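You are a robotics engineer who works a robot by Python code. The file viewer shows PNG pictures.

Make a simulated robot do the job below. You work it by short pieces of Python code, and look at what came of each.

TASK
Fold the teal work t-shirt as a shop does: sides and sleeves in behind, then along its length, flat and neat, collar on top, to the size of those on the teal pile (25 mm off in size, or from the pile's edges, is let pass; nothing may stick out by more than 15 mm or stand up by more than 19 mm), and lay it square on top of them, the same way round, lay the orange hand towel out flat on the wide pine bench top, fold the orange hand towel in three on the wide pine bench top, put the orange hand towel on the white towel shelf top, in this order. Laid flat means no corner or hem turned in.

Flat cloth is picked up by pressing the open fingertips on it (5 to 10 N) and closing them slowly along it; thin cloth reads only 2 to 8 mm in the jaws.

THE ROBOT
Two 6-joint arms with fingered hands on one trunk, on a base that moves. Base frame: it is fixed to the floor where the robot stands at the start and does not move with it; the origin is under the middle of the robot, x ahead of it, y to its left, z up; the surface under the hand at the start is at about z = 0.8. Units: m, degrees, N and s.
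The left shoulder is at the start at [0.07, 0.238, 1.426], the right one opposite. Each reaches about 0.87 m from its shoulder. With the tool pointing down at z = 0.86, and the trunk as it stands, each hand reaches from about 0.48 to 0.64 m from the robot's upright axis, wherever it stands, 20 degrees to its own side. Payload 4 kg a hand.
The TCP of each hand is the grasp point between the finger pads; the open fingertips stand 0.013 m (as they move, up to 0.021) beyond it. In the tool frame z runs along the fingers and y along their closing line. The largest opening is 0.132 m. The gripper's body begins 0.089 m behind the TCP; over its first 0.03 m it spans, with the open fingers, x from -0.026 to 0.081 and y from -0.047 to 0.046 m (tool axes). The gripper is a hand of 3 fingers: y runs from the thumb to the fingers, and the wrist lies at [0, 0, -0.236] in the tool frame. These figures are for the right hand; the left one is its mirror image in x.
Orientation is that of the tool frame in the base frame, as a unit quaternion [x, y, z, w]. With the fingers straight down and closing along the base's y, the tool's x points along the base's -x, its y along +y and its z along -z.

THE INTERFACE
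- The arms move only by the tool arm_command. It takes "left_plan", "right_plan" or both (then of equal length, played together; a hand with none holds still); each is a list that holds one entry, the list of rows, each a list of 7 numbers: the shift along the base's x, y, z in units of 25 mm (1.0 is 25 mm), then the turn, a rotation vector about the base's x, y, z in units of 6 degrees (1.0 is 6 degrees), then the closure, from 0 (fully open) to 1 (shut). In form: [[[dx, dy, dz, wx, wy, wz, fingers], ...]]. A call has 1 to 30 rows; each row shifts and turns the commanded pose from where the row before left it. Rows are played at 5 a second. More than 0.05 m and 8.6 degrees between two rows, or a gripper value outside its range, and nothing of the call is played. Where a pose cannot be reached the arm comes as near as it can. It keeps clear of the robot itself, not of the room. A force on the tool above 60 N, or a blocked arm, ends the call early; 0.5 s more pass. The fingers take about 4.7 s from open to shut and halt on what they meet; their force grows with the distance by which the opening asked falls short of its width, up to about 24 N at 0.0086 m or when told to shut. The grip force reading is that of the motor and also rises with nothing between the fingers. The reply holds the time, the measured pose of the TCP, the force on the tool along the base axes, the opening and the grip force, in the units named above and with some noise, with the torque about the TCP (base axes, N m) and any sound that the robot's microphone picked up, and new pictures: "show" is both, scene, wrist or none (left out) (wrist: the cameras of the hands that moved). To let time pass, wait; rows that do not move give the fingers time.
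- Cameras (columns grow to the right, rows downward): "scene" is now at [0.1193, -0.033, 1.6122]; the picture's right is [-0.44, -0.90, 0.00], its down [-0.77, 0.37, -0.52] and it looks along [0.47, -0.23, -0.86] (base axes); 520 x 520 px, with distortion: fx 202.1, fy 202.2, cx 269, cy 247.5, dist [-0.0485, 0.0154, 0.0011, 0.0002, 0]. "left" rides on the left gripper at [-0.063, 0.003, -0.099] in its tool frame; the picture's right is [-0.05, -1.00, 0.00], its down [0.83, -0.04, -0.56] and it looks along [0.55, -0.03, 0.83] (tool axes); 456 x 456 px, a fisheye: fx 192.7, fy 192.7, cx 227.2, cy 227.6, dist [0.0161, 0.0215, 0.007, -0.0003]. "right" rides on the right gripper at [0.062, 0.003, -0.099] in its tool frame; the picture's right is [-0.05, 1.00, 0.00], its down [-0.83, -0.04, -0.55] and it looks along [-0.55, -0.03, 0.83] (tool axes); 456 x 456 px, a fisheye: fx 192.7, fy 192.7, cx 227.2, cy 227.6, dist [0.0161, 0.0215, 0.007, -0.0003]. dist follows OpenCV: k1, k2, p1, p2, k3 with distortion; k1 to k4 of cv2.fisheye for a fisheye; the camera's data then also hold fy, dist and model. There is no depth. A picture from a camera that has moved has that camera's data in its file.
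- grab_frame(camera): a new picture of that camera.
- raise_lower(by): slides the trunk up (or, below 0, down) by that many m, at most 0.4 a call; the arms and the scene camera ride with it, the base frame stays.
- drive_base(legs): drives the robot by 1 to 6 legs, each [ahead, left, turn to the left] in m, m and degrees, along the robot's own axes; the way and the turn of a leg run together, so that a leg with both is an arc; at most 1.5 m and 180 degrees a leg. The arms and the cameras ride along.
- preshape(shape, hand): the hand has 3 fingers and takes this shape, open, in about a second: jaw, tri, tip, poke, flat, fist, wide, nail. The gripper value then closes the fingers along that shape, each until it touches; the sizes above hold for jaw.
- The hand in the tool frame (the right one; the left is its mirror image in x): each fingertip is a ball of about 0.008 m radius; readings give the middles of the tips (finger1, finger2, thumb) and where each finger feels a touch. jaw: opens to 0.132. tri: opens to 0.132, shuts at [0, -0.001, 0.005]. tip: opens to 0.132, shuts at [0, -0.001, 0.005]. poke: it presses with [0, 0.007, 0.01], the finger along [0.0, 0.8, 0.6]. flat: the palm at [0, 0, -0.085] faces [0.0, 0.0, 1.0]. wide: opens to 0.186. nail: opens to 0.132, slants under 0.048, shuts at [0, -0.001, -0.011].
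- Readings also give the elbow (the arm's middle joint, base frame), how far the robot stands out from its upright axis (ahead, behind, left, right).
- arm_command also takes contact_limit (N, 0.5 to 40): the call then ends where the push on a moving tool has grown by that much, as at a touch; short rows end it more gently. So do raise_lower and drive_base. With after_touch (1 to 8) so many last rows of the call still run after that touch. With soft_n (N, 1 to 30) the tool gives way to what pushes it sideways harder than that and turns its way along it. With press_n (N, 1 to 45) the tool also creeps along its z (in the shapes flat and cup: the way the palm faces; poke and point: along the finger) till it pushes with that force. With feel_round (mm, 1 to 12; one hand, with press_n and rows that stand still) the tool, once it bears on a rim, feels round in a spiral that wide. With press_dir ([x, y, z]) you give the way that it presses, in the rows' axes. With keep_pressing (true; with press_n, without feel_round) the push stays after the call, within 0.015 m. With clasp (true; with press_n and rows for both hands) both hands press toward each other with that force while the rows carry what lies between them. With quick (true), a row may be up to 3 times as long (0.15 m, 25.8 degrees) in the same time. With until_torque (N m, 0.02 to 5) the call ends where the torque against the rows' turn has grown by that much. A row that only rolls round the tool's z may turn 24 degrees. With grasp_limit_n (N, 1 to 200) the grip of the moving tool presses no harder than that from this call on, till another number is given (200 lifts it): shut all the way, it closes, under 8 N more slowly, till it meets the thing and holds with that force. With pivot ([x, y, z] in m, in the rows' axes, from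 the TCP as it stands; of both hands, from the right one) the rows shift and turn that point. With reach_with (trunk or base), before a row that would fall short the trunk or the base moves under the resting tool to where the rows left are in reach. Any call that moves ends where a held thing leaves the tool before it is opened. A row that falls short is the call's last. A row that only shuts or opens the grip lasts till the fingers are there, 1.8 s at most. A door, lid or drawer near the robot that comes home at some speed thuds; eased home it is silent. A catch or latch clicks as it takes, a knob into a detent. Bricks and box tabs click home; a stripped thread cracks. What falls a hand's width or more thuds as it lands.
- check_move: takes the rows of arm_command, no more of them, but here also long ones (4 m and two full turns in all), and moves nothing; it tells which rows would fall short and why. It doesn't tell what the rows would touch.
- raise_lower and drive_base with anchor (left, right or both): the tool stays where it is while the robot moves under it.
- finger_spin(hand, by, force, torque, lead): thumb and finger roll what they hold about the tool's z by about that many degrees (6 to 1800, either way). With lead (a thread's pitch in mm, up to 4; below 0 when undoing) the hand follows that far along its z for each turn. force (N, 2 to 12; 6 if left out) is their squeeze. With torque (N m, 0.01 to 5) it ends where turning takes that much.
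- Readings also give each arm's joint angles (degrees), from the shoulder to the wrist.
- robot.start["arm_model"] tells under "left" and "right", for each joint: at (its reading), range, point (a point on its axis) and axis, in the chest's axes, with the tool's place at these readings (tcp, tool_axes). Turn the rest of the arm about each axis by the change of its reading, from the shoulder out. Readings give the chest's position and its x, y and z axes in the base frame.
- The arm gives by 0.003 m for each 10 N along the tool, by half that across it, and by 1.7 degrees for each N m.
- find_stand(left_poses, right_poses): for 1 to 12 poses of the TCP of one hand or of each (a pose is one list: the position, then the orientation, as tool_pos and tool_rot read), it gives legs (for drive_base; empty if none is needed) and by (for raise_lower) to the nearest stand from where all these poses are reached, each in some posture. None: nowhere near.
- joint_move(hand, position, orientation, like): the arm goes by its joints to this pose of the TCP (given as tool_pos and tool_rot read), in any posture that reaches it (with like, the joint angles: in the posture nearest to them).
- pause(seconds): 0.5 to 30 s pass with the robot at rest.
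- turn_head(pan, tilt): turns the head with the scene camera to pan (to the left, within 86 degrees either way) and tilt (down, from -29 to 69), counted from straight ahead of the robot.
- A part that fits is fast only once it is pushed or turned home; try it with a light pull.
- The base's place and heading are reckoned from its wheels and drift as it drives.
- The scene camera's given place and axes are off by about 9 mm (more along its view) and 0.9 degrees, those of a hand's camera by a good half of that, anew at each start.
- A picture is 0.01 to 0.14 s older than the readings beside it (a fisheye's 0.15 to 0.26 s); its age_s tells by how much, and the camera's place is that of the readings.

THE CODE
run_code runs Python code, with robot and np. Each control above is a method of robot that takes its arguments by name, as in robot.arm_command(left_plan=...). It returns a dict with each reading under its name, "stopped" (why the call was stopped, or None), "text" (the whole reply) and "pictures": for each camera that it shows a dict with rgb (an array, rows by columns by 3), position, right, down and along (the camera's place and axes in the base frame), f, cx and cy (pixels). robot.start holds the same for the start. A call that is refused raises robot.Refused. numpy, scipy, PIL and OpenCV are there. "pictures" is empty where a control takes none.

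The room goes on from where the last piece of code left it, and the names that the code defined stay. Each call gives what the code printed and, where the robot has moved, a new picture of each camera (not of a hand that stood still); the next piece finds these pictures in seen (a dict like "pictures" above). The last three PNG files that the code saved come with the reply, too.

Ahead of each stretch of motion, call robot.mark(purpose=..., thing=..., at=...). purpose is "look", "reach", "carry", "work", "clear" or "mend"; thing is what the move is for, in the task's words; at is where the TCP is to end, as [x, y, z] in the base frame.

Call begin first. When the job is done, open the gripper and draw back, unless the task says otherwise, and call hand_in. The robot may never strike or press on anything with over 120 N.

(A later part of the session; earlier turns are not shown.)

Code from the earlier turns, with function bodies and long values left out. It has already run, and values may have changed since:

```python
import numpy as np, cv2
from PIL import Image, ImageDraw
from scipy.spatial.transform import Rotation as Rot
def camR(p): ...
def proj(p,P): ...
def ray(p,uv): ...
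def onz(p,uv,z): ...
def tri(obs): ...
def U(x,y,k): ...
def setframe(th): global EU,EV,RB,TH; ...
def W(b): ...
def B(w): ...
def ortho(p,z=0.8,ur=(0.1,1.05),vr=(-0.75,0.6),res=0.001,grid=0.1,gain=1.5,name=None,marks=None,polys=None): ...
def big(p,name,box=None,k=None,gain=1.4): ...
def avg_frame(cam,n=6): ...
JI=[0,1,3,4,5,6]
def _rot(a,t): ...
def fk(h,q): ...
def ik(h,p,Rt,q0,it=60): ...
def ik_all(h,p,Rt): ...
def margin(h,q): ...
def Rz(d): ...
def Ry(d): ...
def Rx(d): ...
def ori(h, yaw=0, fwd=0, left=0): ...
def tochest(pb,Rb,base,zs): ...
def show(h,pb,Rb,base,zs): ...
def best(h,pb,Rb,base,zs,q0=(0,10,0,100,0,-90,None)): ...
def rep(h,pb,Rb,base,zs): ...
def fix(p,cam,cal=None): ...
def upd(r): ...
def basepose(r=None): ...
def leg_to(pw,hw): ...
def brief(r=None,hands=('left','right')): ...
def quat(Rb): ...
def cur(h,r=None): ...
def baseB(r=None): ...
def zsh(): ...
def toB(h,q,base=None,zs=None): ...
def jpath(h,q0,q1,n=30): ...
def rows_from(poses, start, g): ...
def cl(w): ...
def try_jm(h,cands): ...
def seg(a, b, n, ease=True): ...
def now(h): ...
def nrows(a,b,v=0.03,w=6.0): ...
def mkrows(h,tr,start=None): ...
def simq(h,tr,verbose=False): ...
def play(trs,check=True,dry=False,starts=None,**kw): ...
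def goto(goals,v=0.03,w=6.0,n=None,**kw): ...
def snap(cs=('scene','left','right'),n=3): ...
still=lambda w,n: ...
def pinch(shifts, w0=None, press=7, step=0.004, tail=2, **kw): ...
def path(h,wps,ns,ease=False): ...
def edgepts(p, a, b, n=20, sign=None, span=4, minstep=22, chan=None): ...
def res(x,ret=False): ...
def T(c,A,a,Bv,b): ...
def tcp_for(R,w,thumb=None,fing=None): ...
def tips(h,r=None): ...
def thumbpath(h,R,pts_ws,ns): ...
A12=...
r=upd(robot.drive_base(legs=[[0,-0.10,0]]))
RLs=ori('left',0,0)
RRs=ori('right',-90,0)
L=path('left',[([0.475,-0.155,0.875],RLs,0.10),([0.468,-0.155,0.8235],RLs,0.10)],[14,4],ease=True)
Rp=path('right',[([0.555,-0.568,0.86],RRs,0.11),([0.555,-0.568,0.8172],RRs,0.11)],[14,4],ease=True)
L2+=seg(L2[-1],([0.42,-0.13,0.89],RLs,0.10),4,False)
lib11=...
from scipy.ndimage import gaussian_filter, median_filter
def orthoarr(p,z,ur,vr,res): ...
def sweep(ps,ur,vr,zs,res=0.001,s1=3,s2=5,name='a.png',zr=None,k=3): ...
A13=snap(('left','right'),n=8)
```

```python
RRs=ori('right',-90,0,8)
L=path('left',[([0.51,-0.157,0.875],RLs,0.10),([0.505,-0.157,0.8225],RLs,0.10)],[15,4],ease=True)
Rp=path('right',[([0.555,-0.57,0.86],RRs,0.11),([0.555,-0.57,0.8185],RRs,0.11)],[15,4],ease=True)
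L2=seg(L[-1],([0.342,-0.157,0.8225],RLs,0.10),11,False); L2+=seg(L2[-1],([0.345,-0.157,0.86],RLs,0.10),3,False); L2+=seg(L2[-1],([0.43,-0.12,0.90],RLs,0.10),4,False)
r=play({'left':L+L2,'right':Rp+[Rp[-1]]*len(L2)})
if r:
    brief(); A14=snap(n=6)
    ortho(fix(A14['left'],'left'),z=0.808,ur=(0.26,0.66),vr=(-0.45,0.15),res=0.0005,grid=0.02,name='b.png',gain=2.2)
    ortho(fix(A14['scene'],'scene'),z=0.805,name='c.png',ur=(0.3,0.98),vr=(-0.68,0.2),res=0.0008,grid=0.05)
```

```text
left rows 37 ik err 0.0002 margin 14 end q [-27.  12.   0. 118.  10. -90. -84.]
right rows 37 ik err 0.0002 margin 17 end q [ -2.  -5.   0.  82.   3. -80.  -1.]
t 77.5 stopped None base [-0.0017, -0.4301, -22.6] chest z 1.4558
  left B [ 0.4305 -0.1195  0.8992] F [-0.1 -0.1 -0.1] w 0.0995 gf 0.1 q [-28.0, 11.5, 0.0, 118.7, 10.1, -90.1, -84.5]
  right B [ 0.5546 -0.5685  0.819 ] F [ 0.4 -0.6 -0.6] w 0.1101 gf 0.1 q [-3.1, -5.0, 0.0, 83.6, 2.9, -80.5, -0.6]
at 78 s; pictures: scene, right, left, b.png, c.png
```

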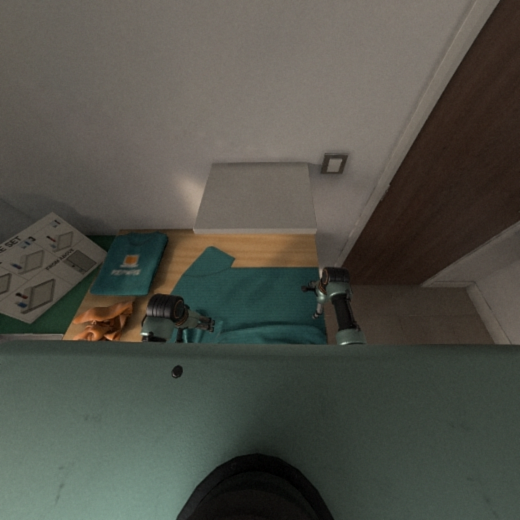

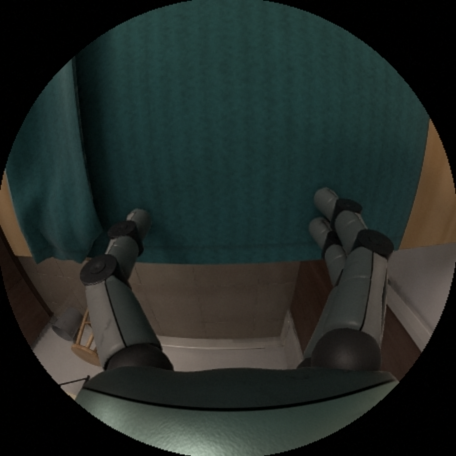

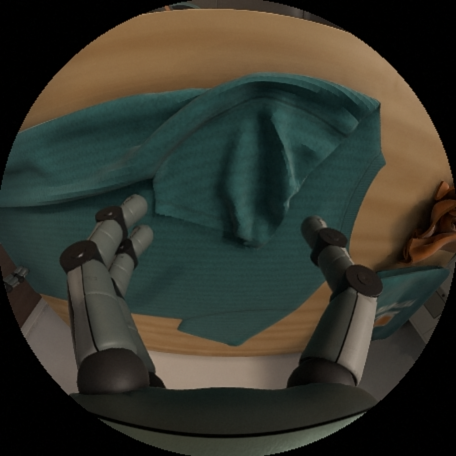

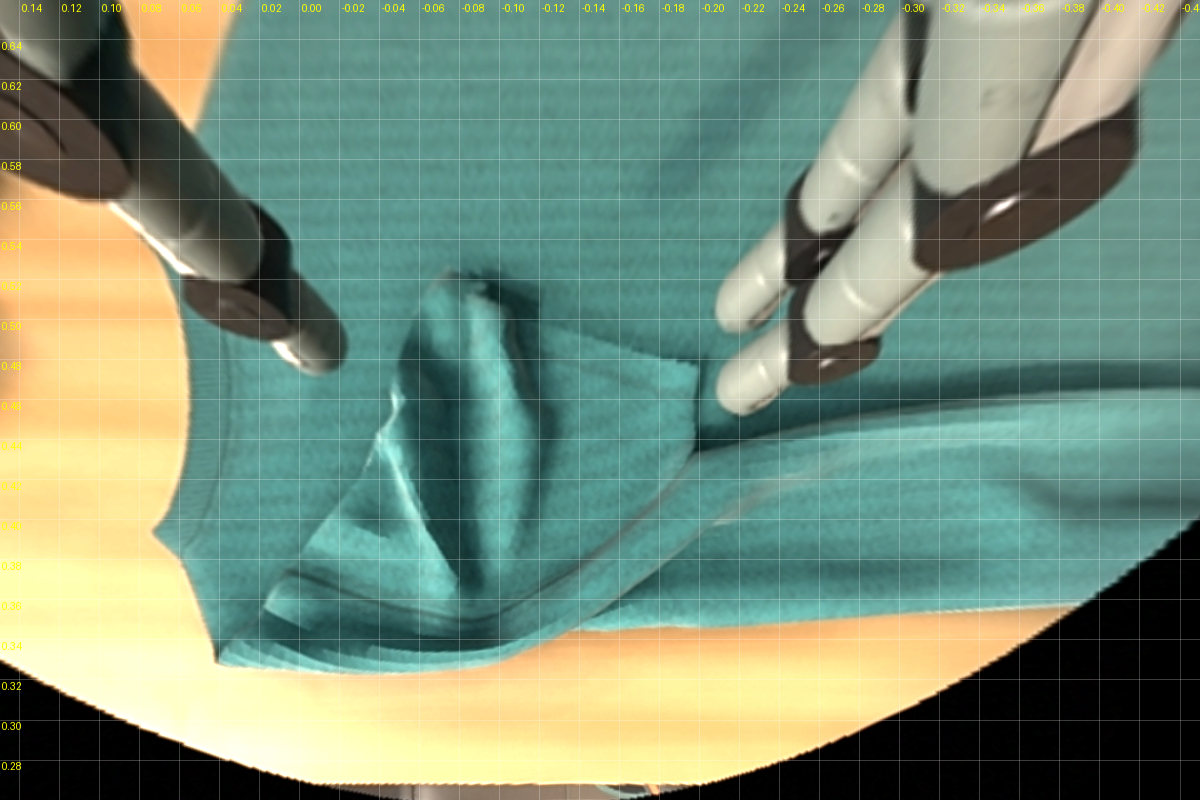

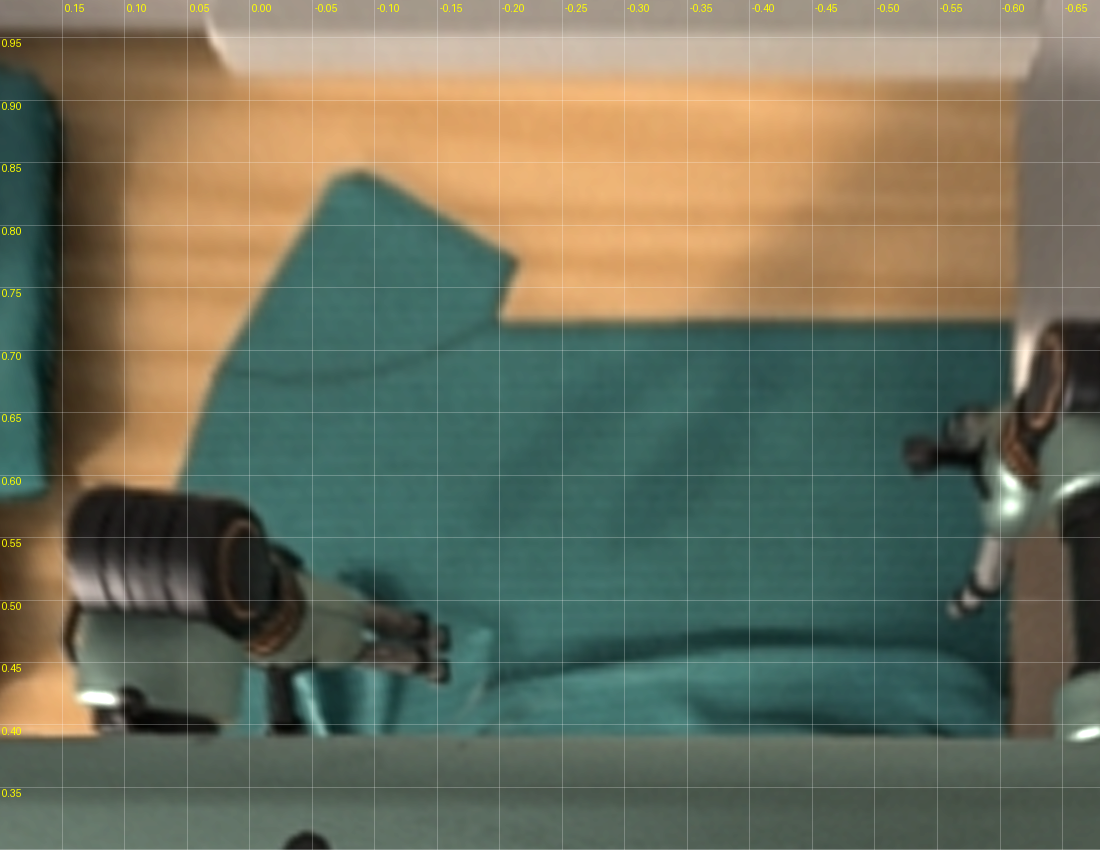

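```python
lib12=r'''
def spread_pose(h,yaw,pin,w,dz=0.002,which='thumb',left=0):
    # pinned tip centre at pin; the other jaw's tip stands dz higher
    R0=ori(h,yaw,0,left); sp=w+0.017
    a=np.degrees(np.arcsin(np.clip(((dz+0.0012) if which=='thumb' else -(dz-0.0012))/sp,-.5,.5)))
    y=R0[:,1]; ax=np.cross(y,[0,0,1]); ax/=np.linalg.norm(ax)
    R=Rot.from_rotvec(ax*np.radians(a)).as_matrix()@R0
    return (tcp_for(R,w,thumb=pin) if which=='thumb' else tcp_for(R,w,fing=pin),R,w)
def tcp_for(R,w,thumb=None,fing=None):
    if thumb is not None: return np.array(thumb)-R@np.array([0,-(w/2+0.0088),0.0038])
    return np.array(fing)-R@np.array([0,(w/2+0.008),0.005])
def path(h,wps,ns,ease=False):
    tr=[]; a=now(h)
    for b,n in zip(wps,ns): tr+=seg(a,b,n,ease); a=b
    return tr
def ext(tr,wps,ns,ease=False):
    tr=list(tr); a=tr[-1]
    for b,n in zip(wps,ns): tr+=seg(a,b,n,ease); a=b
    return tr
def up(p,d): return (np.array(p[0])+np.array(d if np.ndim(d) else [0,0,d]),p[1],p[2])
'''
open('lib12.py','w').write(lib12); exec(lib12)
pin=[0.350,-0.045,0.812]
s0=spread_pose('left',90,pin,0.016)
L=path('left',[up(s0,[-0.016,0,0.04]),up(s0,[-0.022,0,0.012]),up(s0,[-0.006,0,0.004]),s0],[16,3,2,1])
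robot.mark(purpose='mend',thing='teal work t-shirt',at=W(s0[0]).tolist())
r=play({'left':L})
if r:
    brief()
    S=[spread_pose('left',90,pin,w) for w in np.linspace(0.016,0.13,22)[1:]]
    r=play({'left':S},starts={'left':s0[:2]},press_n=5); brief()
    r=play({'left':path('left',[up(now('left'),0.03),([0.47,-0.11,0.90],ori('left',90),0.11)],[2,5])})
    brief(); A15=snap(('left','scene'),n=6)
    ortho(fix(A15['left'],'left'),z=0.808,ur=(0.26,0.66),vr=(-0.35,0.15),res=0.0004,grid=0.02,name='b.png',gain=2.2)
```

```text
left rows 22 ik err 0.0002 margin 20 end q [-39.  26.   0. 105.  21. -59.   8.]
t 82.4 stopped None base [-0.0017, -0.4301, -22.6] chest z 1.4559
  left B [ 0.366  -0.0452  0.819 ] F [-1.3  0.3  3.3] w 0.0154 gf 0.0 q [-40.3, 25.5, 0.0, 106.0, 20.2, -58.9, 8.1]
  right B [ 0.554  -0.5686  0.8192] F [ 0.2 -0.7 -0.5] w 0.1101 gf 0.0 q [-3.1, -5.0, 0.0, 83.5, 2.9, -80.5, -0.6]
left rows 21 ik err 0.0001 margin 28 end q [-26.  23.   0.  99.  21. -71.   4.]
t 87.1 stopped None base [-0.0017, -0.4301, -22.6] chest z 1.4559
  left B [ 0.4229 -0.0451  0.8159] F [-1.2  0.   5.8] w 0.1315 gf 0.2 q [-26.9, 22.2, 0.0, 99.3, 20.5, -71.0, 3.9]
  right B [ 0.5544 -0.5688  0.8191] F [ 0.3 -0.6 -0.4] w 0.1101 gf 0.1 q [-3.1, -5.0, 0.0, 83.5, 2.9, -80.5, -0.6]
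left rows 7 ik err 0.0 margin 23 end q [-20.  13.   0. 113.  12. -92.   5.]
t 89.1 stopped None base [-0.0017, -0.4301, -22.6] chest z 1.4558
  left B [ 0.4712 -0.1102  0.8983] F [-0.1 -0.3 -0.1] w 0.1126 gf 3.5 q [-21.0, 12.9, 0.0, 113.5, 12.0, -91.3, 5.2]
  right B [ 0.5548 -0.5689  0.819 ] F [ 0.3 -0.7 -0.3] w 0.1101 gf 0.2 q [-3.2, -5.0, 0.0, 83.6, 2.9, -80.5, -0.6]
at 89 s; pictures: scene, left, b.png
```

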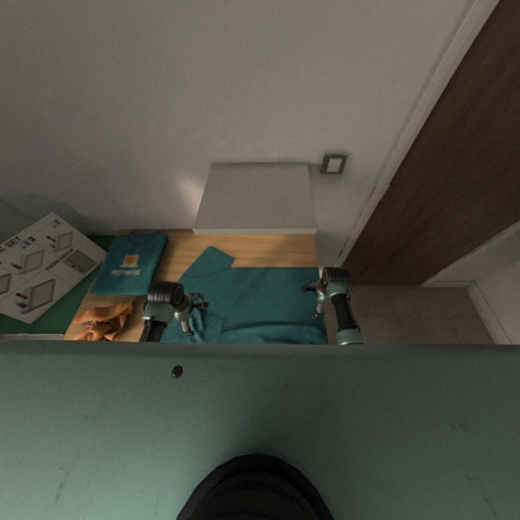

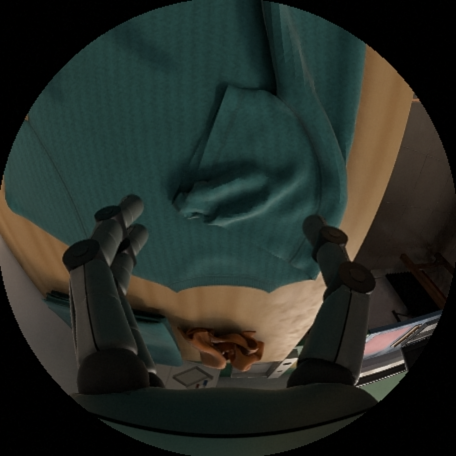

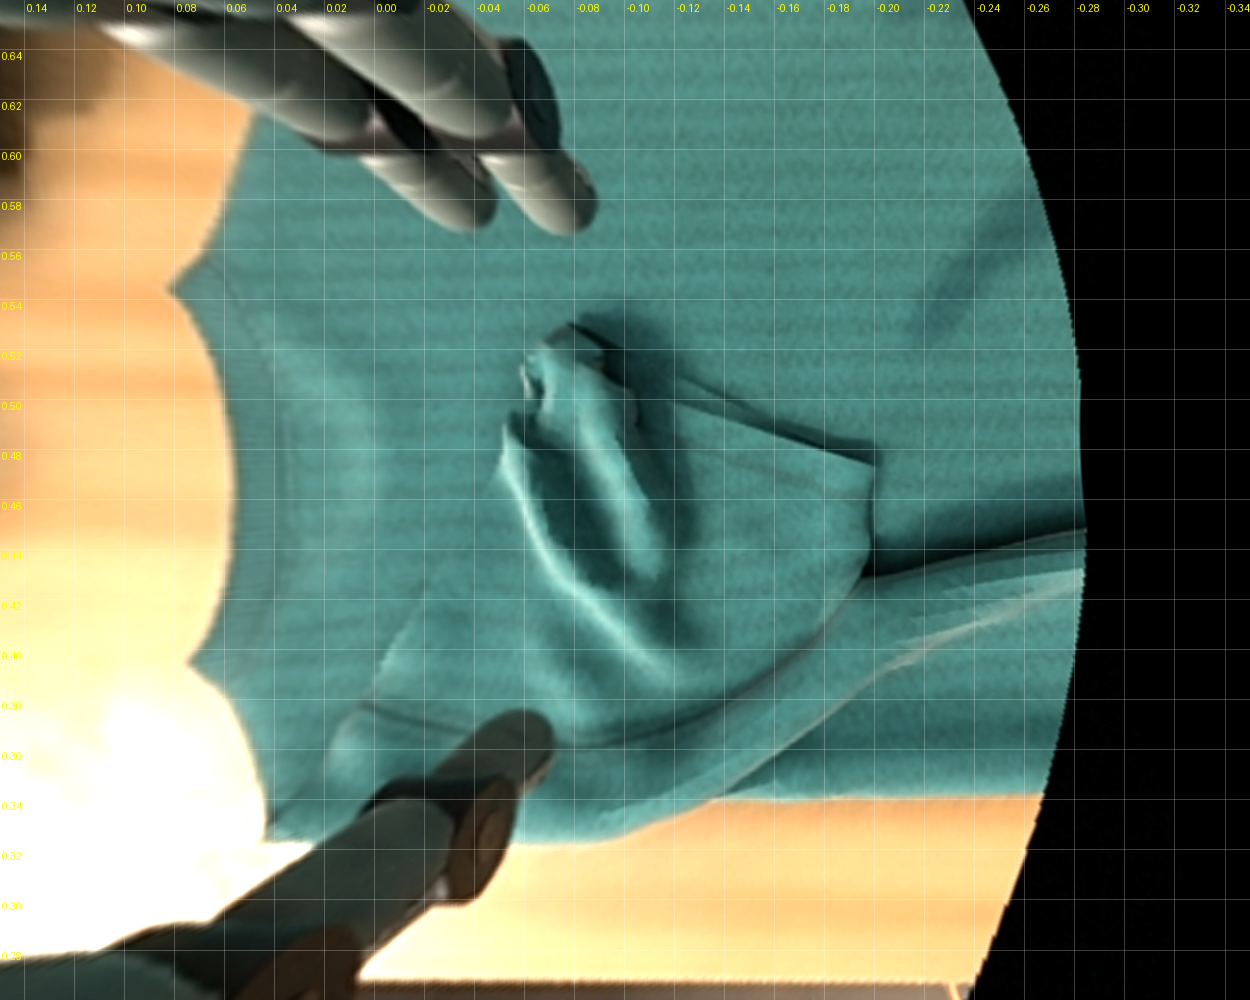

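```python
Rl=ori('left',90,0)
robot.mark(purpose='mend',thing='teal work t-shirt',at=W([0.45,-0.085,0.822]).tolist())
r=play({'left':path('left',[([0.40,-0.085,0.855],Rl,0.02),([0.395,-0.085,0.8225],Rl,0.012),([0.445,-0.085,0.8225],Rl,0.012)],[17,3,5])})
if r:
    brief(); A16=snap(('left',),n=4)
    ortho(fix(A16['left'],'left'),z=0.808,ur=(0.26,0.66),vr=(-0.35,0.15),res=0.0004,grid=0.02,name='b.png',gain=2.2)
```

```text
left rows 25 ik err 0.0002 margin 24 end q [-22.  15.   0.  99.  14. -77.   3.]
t 94.6 stopped None base [-0.0017, -0.4301, -22.6] chest z 1.4558
  left B [ 0.444  -0.084   0.8234] F [-0.4 -0.3 -0.1] w 0.0077 gf 0.2 q [-23.0, 15.0, 0.0, 100.4, 14.2, -77.0, 2.8]
  right B [ 0.5547 -0.5685  0.819 ] F [ 0.1 -0.9 -0.4] w 0.1101 gf 0.0 q [-3.1, -5.0, 0.0, 83.6, 2.9, -80.5, -0.6]
at 95 s; pictures: scene, left, b.png
```

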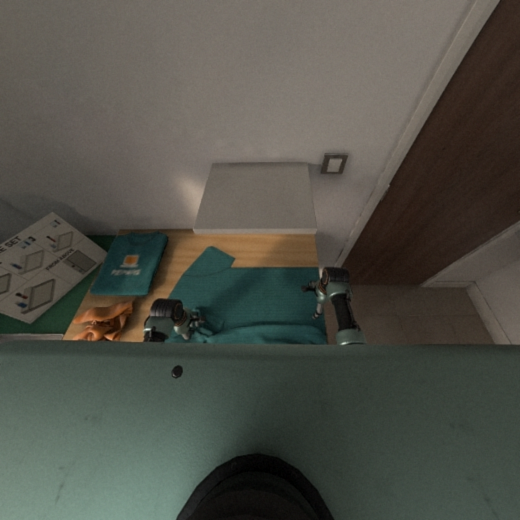

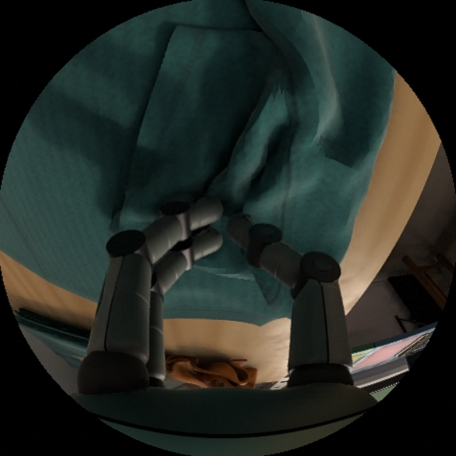

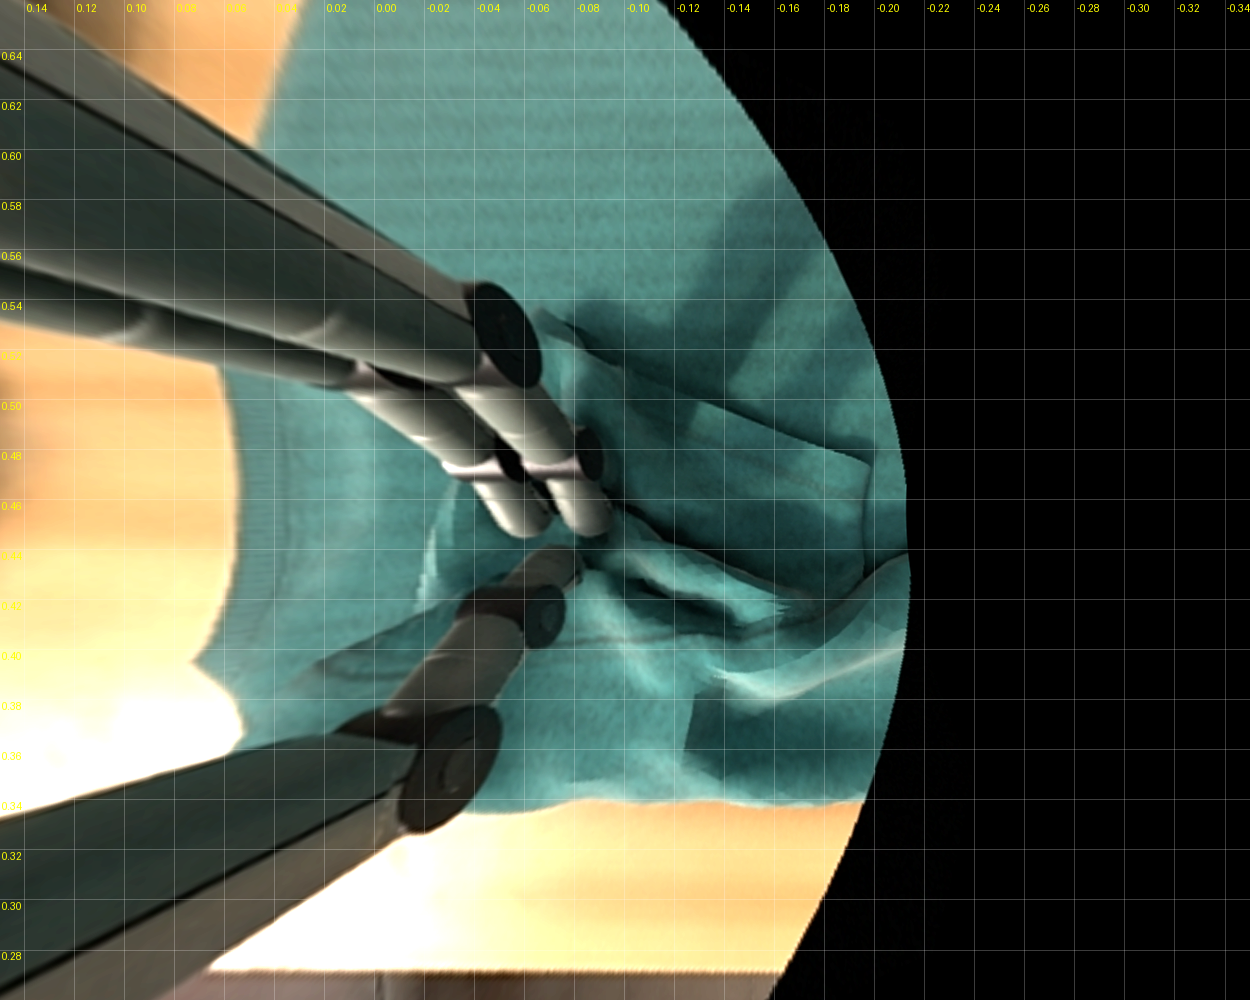

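```python
pin=[0.431,-0.085,0.812]
S=[spread_pose('left',90,pin,w,dz=0.0035) for w in np.r_[0.012,0.012,np.linspace(0.012,0.13,22)[1:]]]
r=play({'left':S},press_n=5); brief()
r=play({'left':path('left',[up(now('left'),0.03),([0.60,-0.09,0.91],ori('left',90),0.10)],[2,6])})
brief(); A17=snap(('left','scene'),n=6)
ortho(fix(A17['left'],'left'),z=0.808,ur=(0.28,0.88),vr=(-0.35,0.15),res=0.0005,grid=0.02,name='b.png',gain=2.2)
```

```text
left rows 23 ik err 0.0001 margin 36 end q [-13.  13.   0.  91.  13. -77.   0.]
Traceback (most recent call last):
  File "code43", line 4, in <module>
    r=play({'left':S},press_n=5); brief()
Refused: row 1 steps farther than a row can; nothing moved
at 95 s; pictures: scene
```

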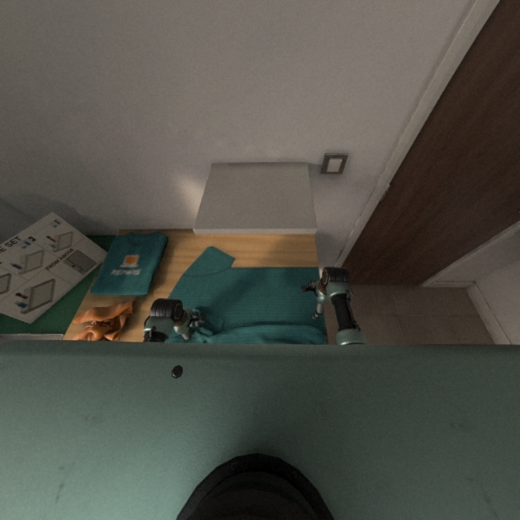

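```python
S=path('left',[spread_pose('left',90,pin,0.014,dz=0.003)],[2])+[spread_pose('left',90,pin,w,dz=0.003) for w in np.linspace(0.014,0.13,22)[1:]]
r=play({'left':S},press_n=5); brief()
r=play({'left':path('left',[up(now('left'),0.03),([0.60,-0.09,0.91],ori('left',90),0.10)],[2,6])})
brief(); A17=snap(('left','scene'),n=6)
ortho(fix(A17['left'],'left'),z=0.808,ur=(0.28,0.88),vr=(-0.35,0.15),res=0.0005,grid=0.02,name='b.png',gain=2.2)
```

```text
left rows 23 ik err 0.0002 margin 36 end q [-12.  13.   0.  91.  13. -77.   0.]
t 99.7 stopped None base [-0.0017, -0.4301, -22.6] chest z 1.4558
  left B [ 0.505  -0.0858  0.8159] F [-1.2  0.2  4.2] w 0.1293 gf 0.0 q [-12.6, 12.3, 0.0, 91.2, 12.3, -77.6, 0.3]
  right B [ 0.5543 -0.5687  0.8191] F [ 0.  -0.6 -0.4] w 0.1101 gf 0.0 q [-3.2, -5.0, 0.0, 83.6, 2.9, -80.5, -0.6]
left rows 8 ik err 0.0 margin 20 end q [  4.  12.   0.  92.  12. -95.   0.]
t 101.9 stopped None base [-0.0017, -0.4301, -22.6] chest z 1.4558
  left B [ 0.6009 -0.0898  0.9088] F [-0.2 -0.3 -0.2] w 0.0998 gf 0.1 q [2.5, 12.0, 0.0, 93.3, 12.1, -94.8, 0.7]
  right B [ 0.5545 -0.5685  0.8192] F [ 0.5 -0.5 -0.6] w 0.1101 gf 0.0 q [-3.3, -5.0, 0.0, 83.8, 2.9, -80.6, -0.6]
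at 102 s; pictures: scene, left, b.png
```

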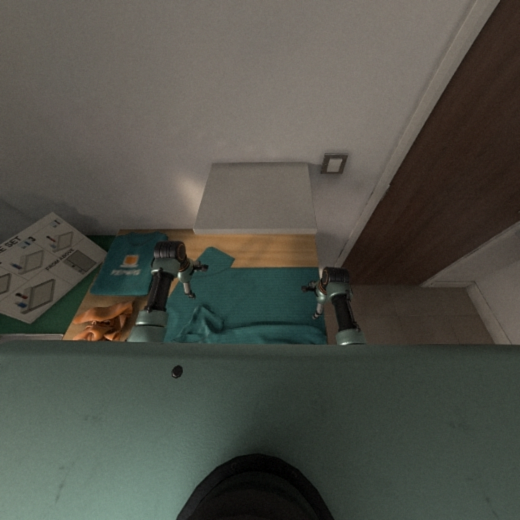

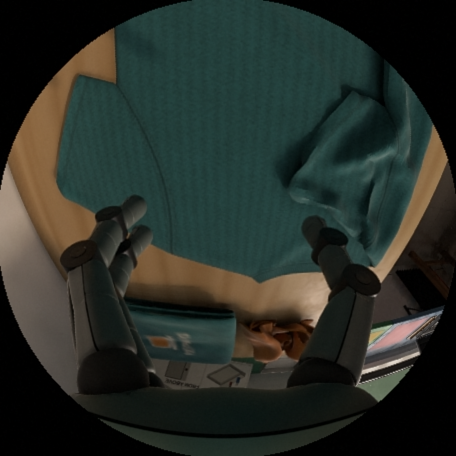

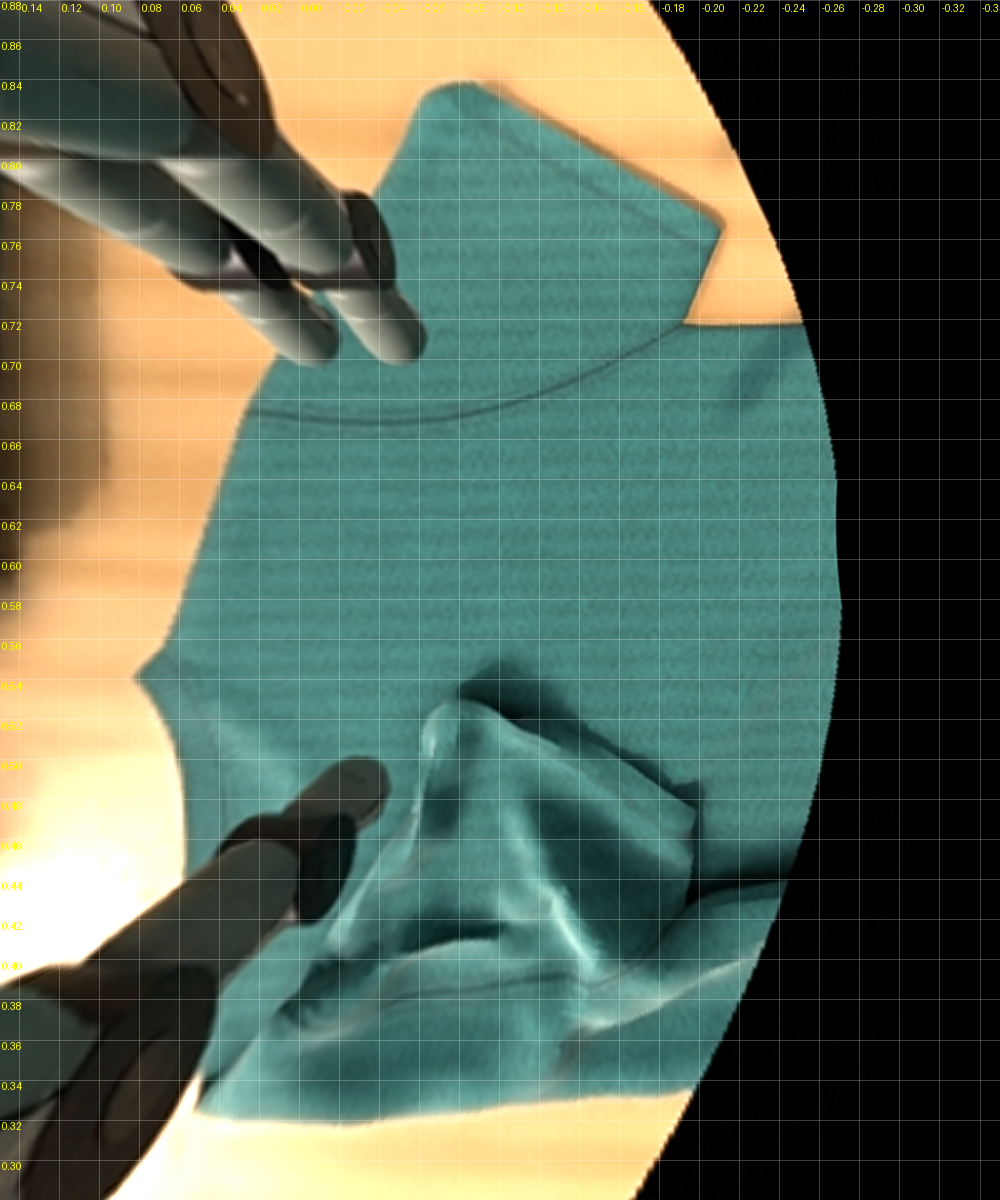

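```python
robot.mark(purpose='work',thing='teal work t-shirt',at=W([0.555,-0.60,0.817]).tolist())
d=W([0,-0.005,0])/0.025; c=cl(0.11)
rows=[[0,0,-0.06,0,0,0,c]]+[[0,0,0,0,0,0,c]]*2+[[float(d[0]),float(d[1]),0,0,0,0,c]]*6
r=upd(robot.arm_command(right_plan=[rows],press_n=5)); brief()
def oriz(zdir,ydir):
    z=np.array(zdir,float); z/=np.linalg.norm(z); y=np.array(ydir,float); y-=z*(y@z); y/=np.linalg.norm(y); return np.array([np.cross(y,z),y,z]).T
def side(tilt,roll,yaw=0,up=1):
    z=[np.sin(np.radians(yaw))*np.cos(np.radians(tilt)),np.cos(np.radians(yaw))*np.cos(np.radians(tilt)),-np.sin(np.radians(tilt))]
    return oriz(z,[0,0,up])@Rz(roll)
b=baseB()
for zs in(1.28,1.31):
  for upp in(1,-1):
    print('zs',zs,'fingers up' if upp>0 else 'thumb up')
    for p,R in(([0.703,-0.63,0.802],side(35,0,0,upp)),([0.61,-0.63,0.88],side(10,-90,0,upp)),([0.52,-0.63,0.825],side(15,-180,0,upp))):
        pp,RR_=tochest(p,R,b,zs); print('   ',[np.round(q[JI]).tolist() for q in ik_all('right',pp,RR_) if q[1]<90])
  for p,t in(([0.815,-0.08,0.817],0),([0.815,-0.08,0.817],10),([0.6,-0.08,0.96],30),([0.5,-0.08,0.92],40),([0.41,-0.08,0.835],45),([0.41,-0.08,0.835],55)): rep('left',p,ori('left',90,t),b,zs)
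```

```text
t 104.2 stopped None base [-0.0017, -0.4301, -22.6] chest z 1.4558
  left B [ 0.6005 -0.0892  0.9085] F [-0.1 -0.3 -0.3] w 0.0995 gf 0.0 q [2.5, 12.0, 0.0, 93.2, 12.1, -94.7, 0.7]
  right B [ 0.5558 -0.5958  0.8155] F [0.  2.1 6.9] w 0.1104 gf 0.1 q [-3.2, -0.8, 0.0, 83.2, 7.3, -79.5, -1.3]
zs 1.28 fingers up
    [[31.0, 19.0, 43.0, -111.0, 94.0, 71.0], [31.0, 19.0, 43.0, 69.0, -94.0, -109.0]]
    [[11.0, 28.0, 64.0, -74.0, 100.0, -13.0], [11.0, 28.0, 64.0, 106.0, -100.0, 167.0]]
    [[-6.0, 32.0, 76.0, -73.0, 93.0, -109.0], [-6.0, 32.0, 76.0, 107.0, -93.0, 71.0]]
zs 1.28 thumb up
    [[31.0, 19.0, 43.0, -111.0, 94.0, -109.0], [31.0, 19.0, 43.0, 69.0, -94.0, 71.0]]
    [[11.0, 28.0, 65.0, -74.0, 100.0, 167.0], [11.0, 28.0, 64.0, 106.0, -100.0, -13.0]]
    [[-6.0, 32.0, 76.0, -73.0, 93.0, 71.0], [-6.0, 32.0, 76.0, 106.0, -93.0, -109.0]]
   left [0.815, -0.08, 0.817] [ 54.   8.  29.   4. -83.  -7.] m 27 elbow [ 0.51 -0.12  1.12] wrist [ 0.81 -0.08  1.05]
   left [0.815, -0.08, 0.817] [ 40.   9.  54.   8. -84.  -5.] m 31 elbow [ 0.46 -0.11  1.06] wrist [ 0.77 -0.08  1.05]
   left [0.6, -0.08, 0.96] [-10.  48. 137.  35. -87.  33.] m 7 elbow [0.23 0.08 1.06] wrist [ 0.48 -0.08  1.16]
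   left [0.5, -0.08, 0.92] NO
   left [0.41, -0.08, 0.835] NO
   left [0.41, -0.08, 0.835] NO
zs 1.31 fingers up
    [[36.0, 18.0, 29.0, -113.0, 90.0, 63.0], [36.0, 18.0, 29.0, 67.0, -90.0, -118.0]]
    [[14.0, 26.0, 56.0, -78.0, 101.0, -19.0], [14.0, 26.0, 56.0, 102.0, -101.0, 161.0]]
    [[-3.0, 29.0, 68.0, -77.0, 94.0, -114.0], [-3.0, 29.0, 68.0, 103.0, -94.0, 66.0]]
zs 1.31 thumb up
    [[37.0, 18.0, 29.0, -113.0, 90.0, -118.0], [36.0, 18.0, 29.0, 67.0, -90.0, 62.0]]
    [[14.0, 26.0, 56.0, -78.0, 101.0, 161.0], [14.0, 26.0, 56.0, 102.0, -101.0, -19.0]]
    [[-3.0, 29.0, 68.0, -77.0, 94.0, 66.0], [-3.0, 29.0, 68.0, 103.0, -94.0, -114.0]]
   left [0.815, -0.08, 0.817] NO
   left [0.815, -0.08, 0.817] [ 41.   8.  47.   7. -78.  -6.] m 31 elbow [ 0.46 -0.11  1.09] wrist [ 0.77 -0.08  1.05]
   left [0.6, -0.08, 0.96] [-12.  42. 135.  30. -85.  28.] m 9 elbow [0.21 0.05 1.07] wrist [ 0.48 -0.08  1.16]
   left [0.5, -0.08, 0.92] NO
   left [0.41, -0.08, 0.835] NO
   left [0.41, -0.08, 0.835] NO
at 104 s; pictures: scene, right
```

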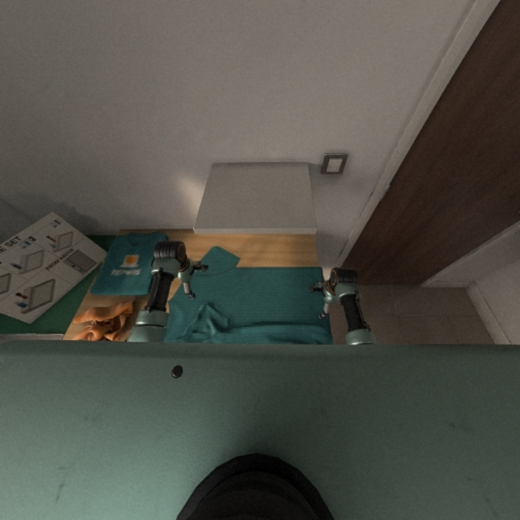

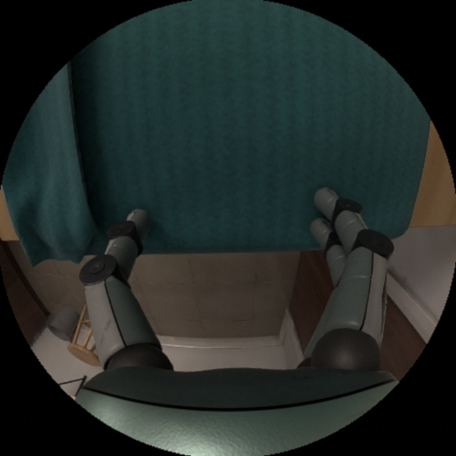

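```python
robot.mark(purpose='reach',thing='teal work t-shirt',at=W([0.706,-0.63,0.80]).tolist())
Rp=path('right',[(cur('right')[0]+[0.005,-0.005,0.03],cur('right')[1],0.105),([0.655,-0.68,0.875],side(50,0,0,-1),0.05)],[2,17])
L=seg(now('left'),([0.765,-0.105,0.872],ori('left',90,12),0.04),19)
r=play({'left':L,'right':Rp})
if r:
    A18=snap(('left','right'),n=5)
    r=upd(robot.raise_lower(by=-0.165,anchor='both')); brief()
    A19=snap(n=5)
    big(A19['right'],'c.png',gain=2.0,k=2.4)
    ortho(fix(A19['left'],'left'),z=0.804,ur=(0.6,0.92),vr=(-0.28,0.06),res=0.0003,grid=0.02,name='b.png',gain=2.0)
```

```text
left rows 19 ik err 0.0002 margin 21 end q [ 29.   6.   0.  50.   6. -67.  -4.]
right rows 19 ik err 0.0 margin 22 end q [ 25.  20.   0.  42.  58. -84.  65.]
t 112.5 stopped None base [-0.0017, -0.4301, -22.6] chest z 1.2907
  left B [ 0.7659 -0.1052  0.8735] F [-0.7 -0.2 -0.1] w 0.04 gf 0.0 q [27.7, 7.9, 0.0, 82.8, 7.5, -98.8, -1.3]
  right B [ 0.6534 -0.6823  0.8715] F [ 0.9 -1.8 -1.4] w 0.0499 gf 0.2 q [15.2, 30.6, 0.0, 82.2, 70.6, -98.9, 92.4]
at 112 s; pictures: scene, right, left, c.png, b.png
```

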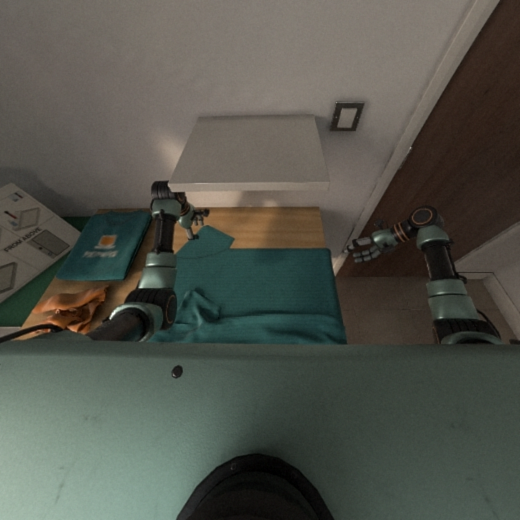

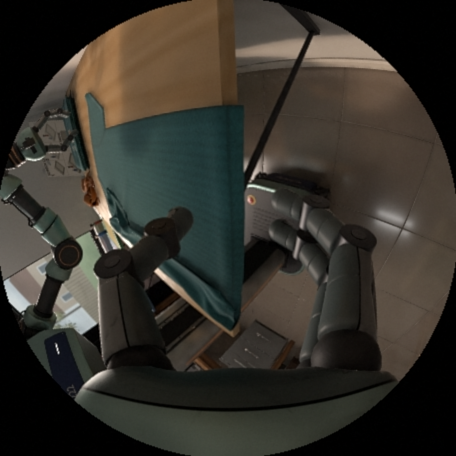

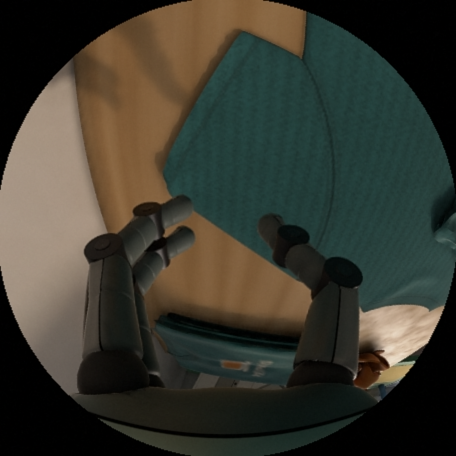

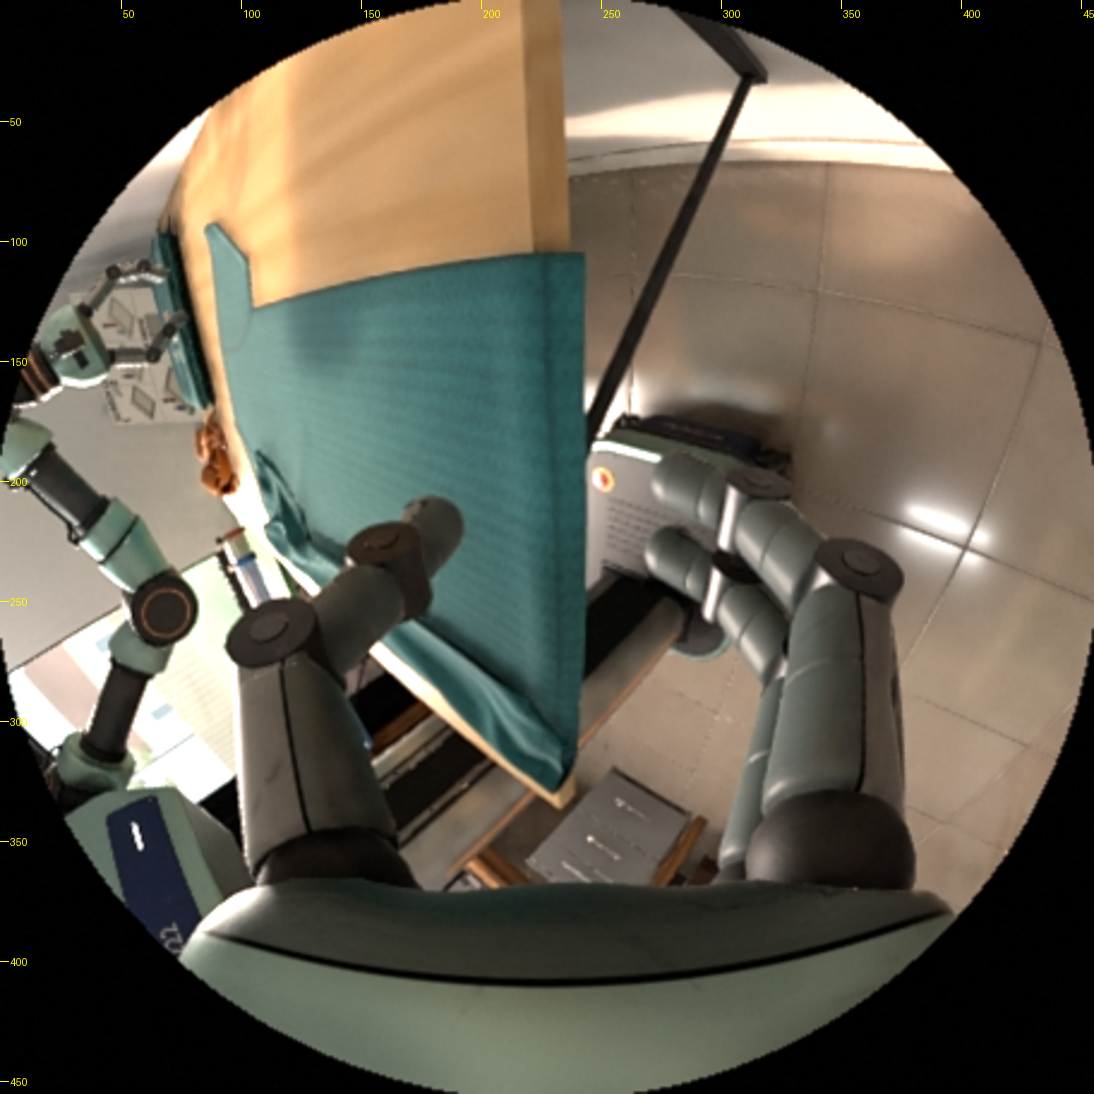

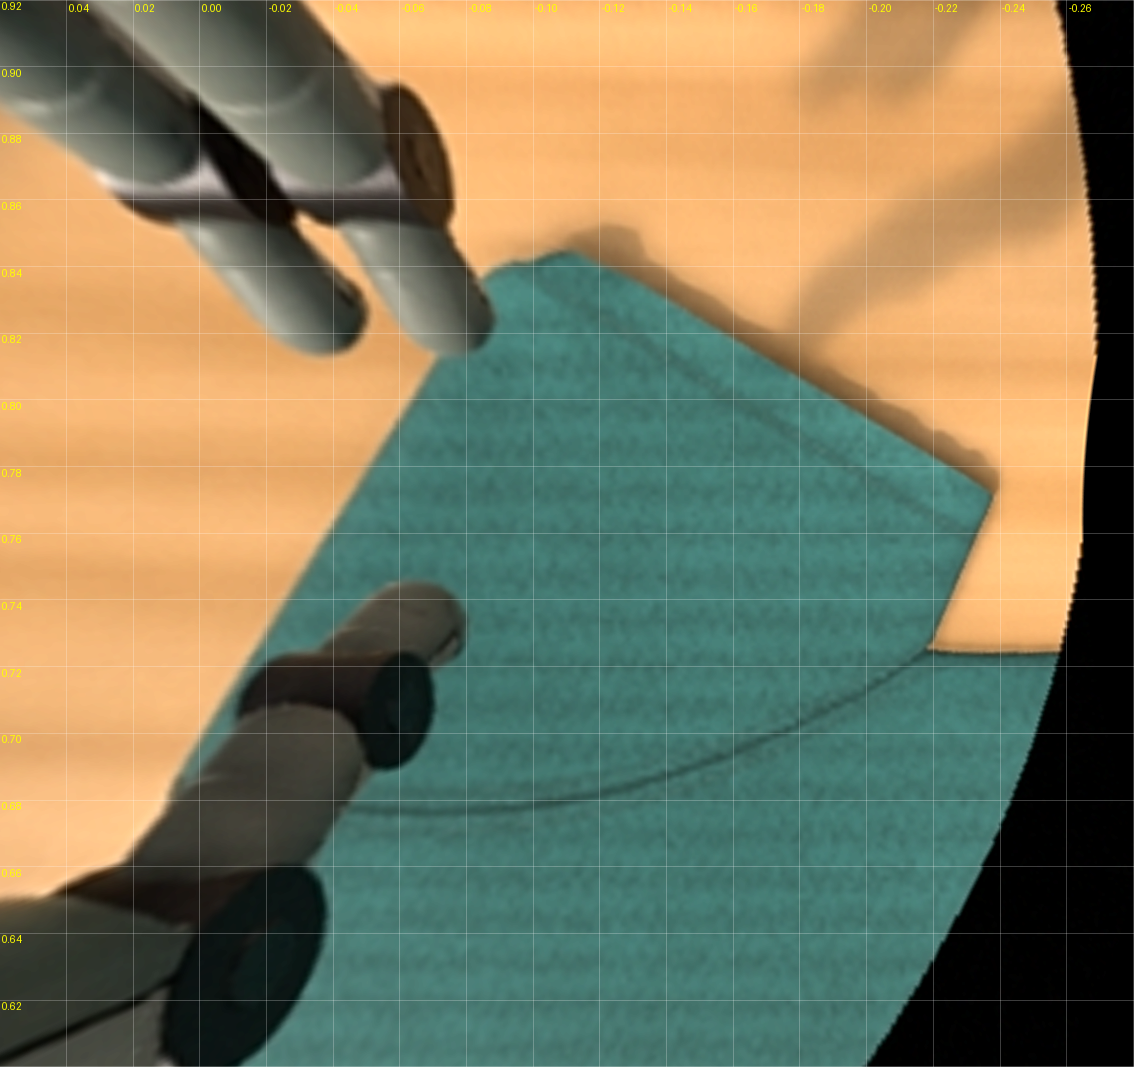

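```python
big(A19['scene'],'a.png',box=(300,230,370,350),k=9,gain=2)
big(A19['left'],'b.png',box=(130,130,230,240),k=9,gain=2)
p=fix(A19['right'],'right'); print(B(p['position']))
print('bench top edge',B(onz(p,[(220,60),(221.5,100)],0.8)),'side edge',B(onz(p,[(215,105),(160,114)],0.803)))
o=B(p['position'])
for uv in((243,104.5),(243.5,180),(243,260),(240,305),(234,328),(236.5,100)):
    d=B(ray(p,uv)[0]); print(uv,[np.round(o+d*(z-o[2])/d[2],3) for z in(0.795,0.785,0.775)])
```

```text
[ 0.7141 -0.7501  0.9486]
bench top edge [[ 0.767  -0.6165  0.8   ]
 [ 0.7272 -0.6157  0.8   ]] side edge [[ 0.7227 -0.6095  0.803 ]
 [ 0.722  -0.5051  0.803 ]]
(243, 104.5) [array([ 0.722, -0.637,  0.795]), array([ 0.722, -0.63 ,  0.785]), array([ 0.723, -0.623,  0.775])]
(243.5, 180) [array([ 0.645, -0.636,  0.795]), array([ 0.641, -0.629,  0.785]), array([ 0.636, -0.621,  0.775])]
(243, 260) [array([ 0.532, -0.635,  0.795]), array([ 0.52 , -0.628,  0.785]), array([ 0.508, -0.62 ,  0.775])]
(240, 305) [array([ 0.416, -0.63 ,  0.795]), array([ 0.396, -0.622,  0.785]), array([ 0.377, -0.615,  0.775])]
(234, 328) [array([ 0.301, -0.614,  0.795]), array([ 0.274, -0.605,  0.785]), array([ 0.247, -0.596,  0.775])]
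(236.5, 100) [array([ 0.726, -0.63 ,  0.795]), array([ 0.727, -0.622,  0.785]), array([ 0.728, -0.614,  0.775])]
at 112 s; pictures: a.png, b.png
```

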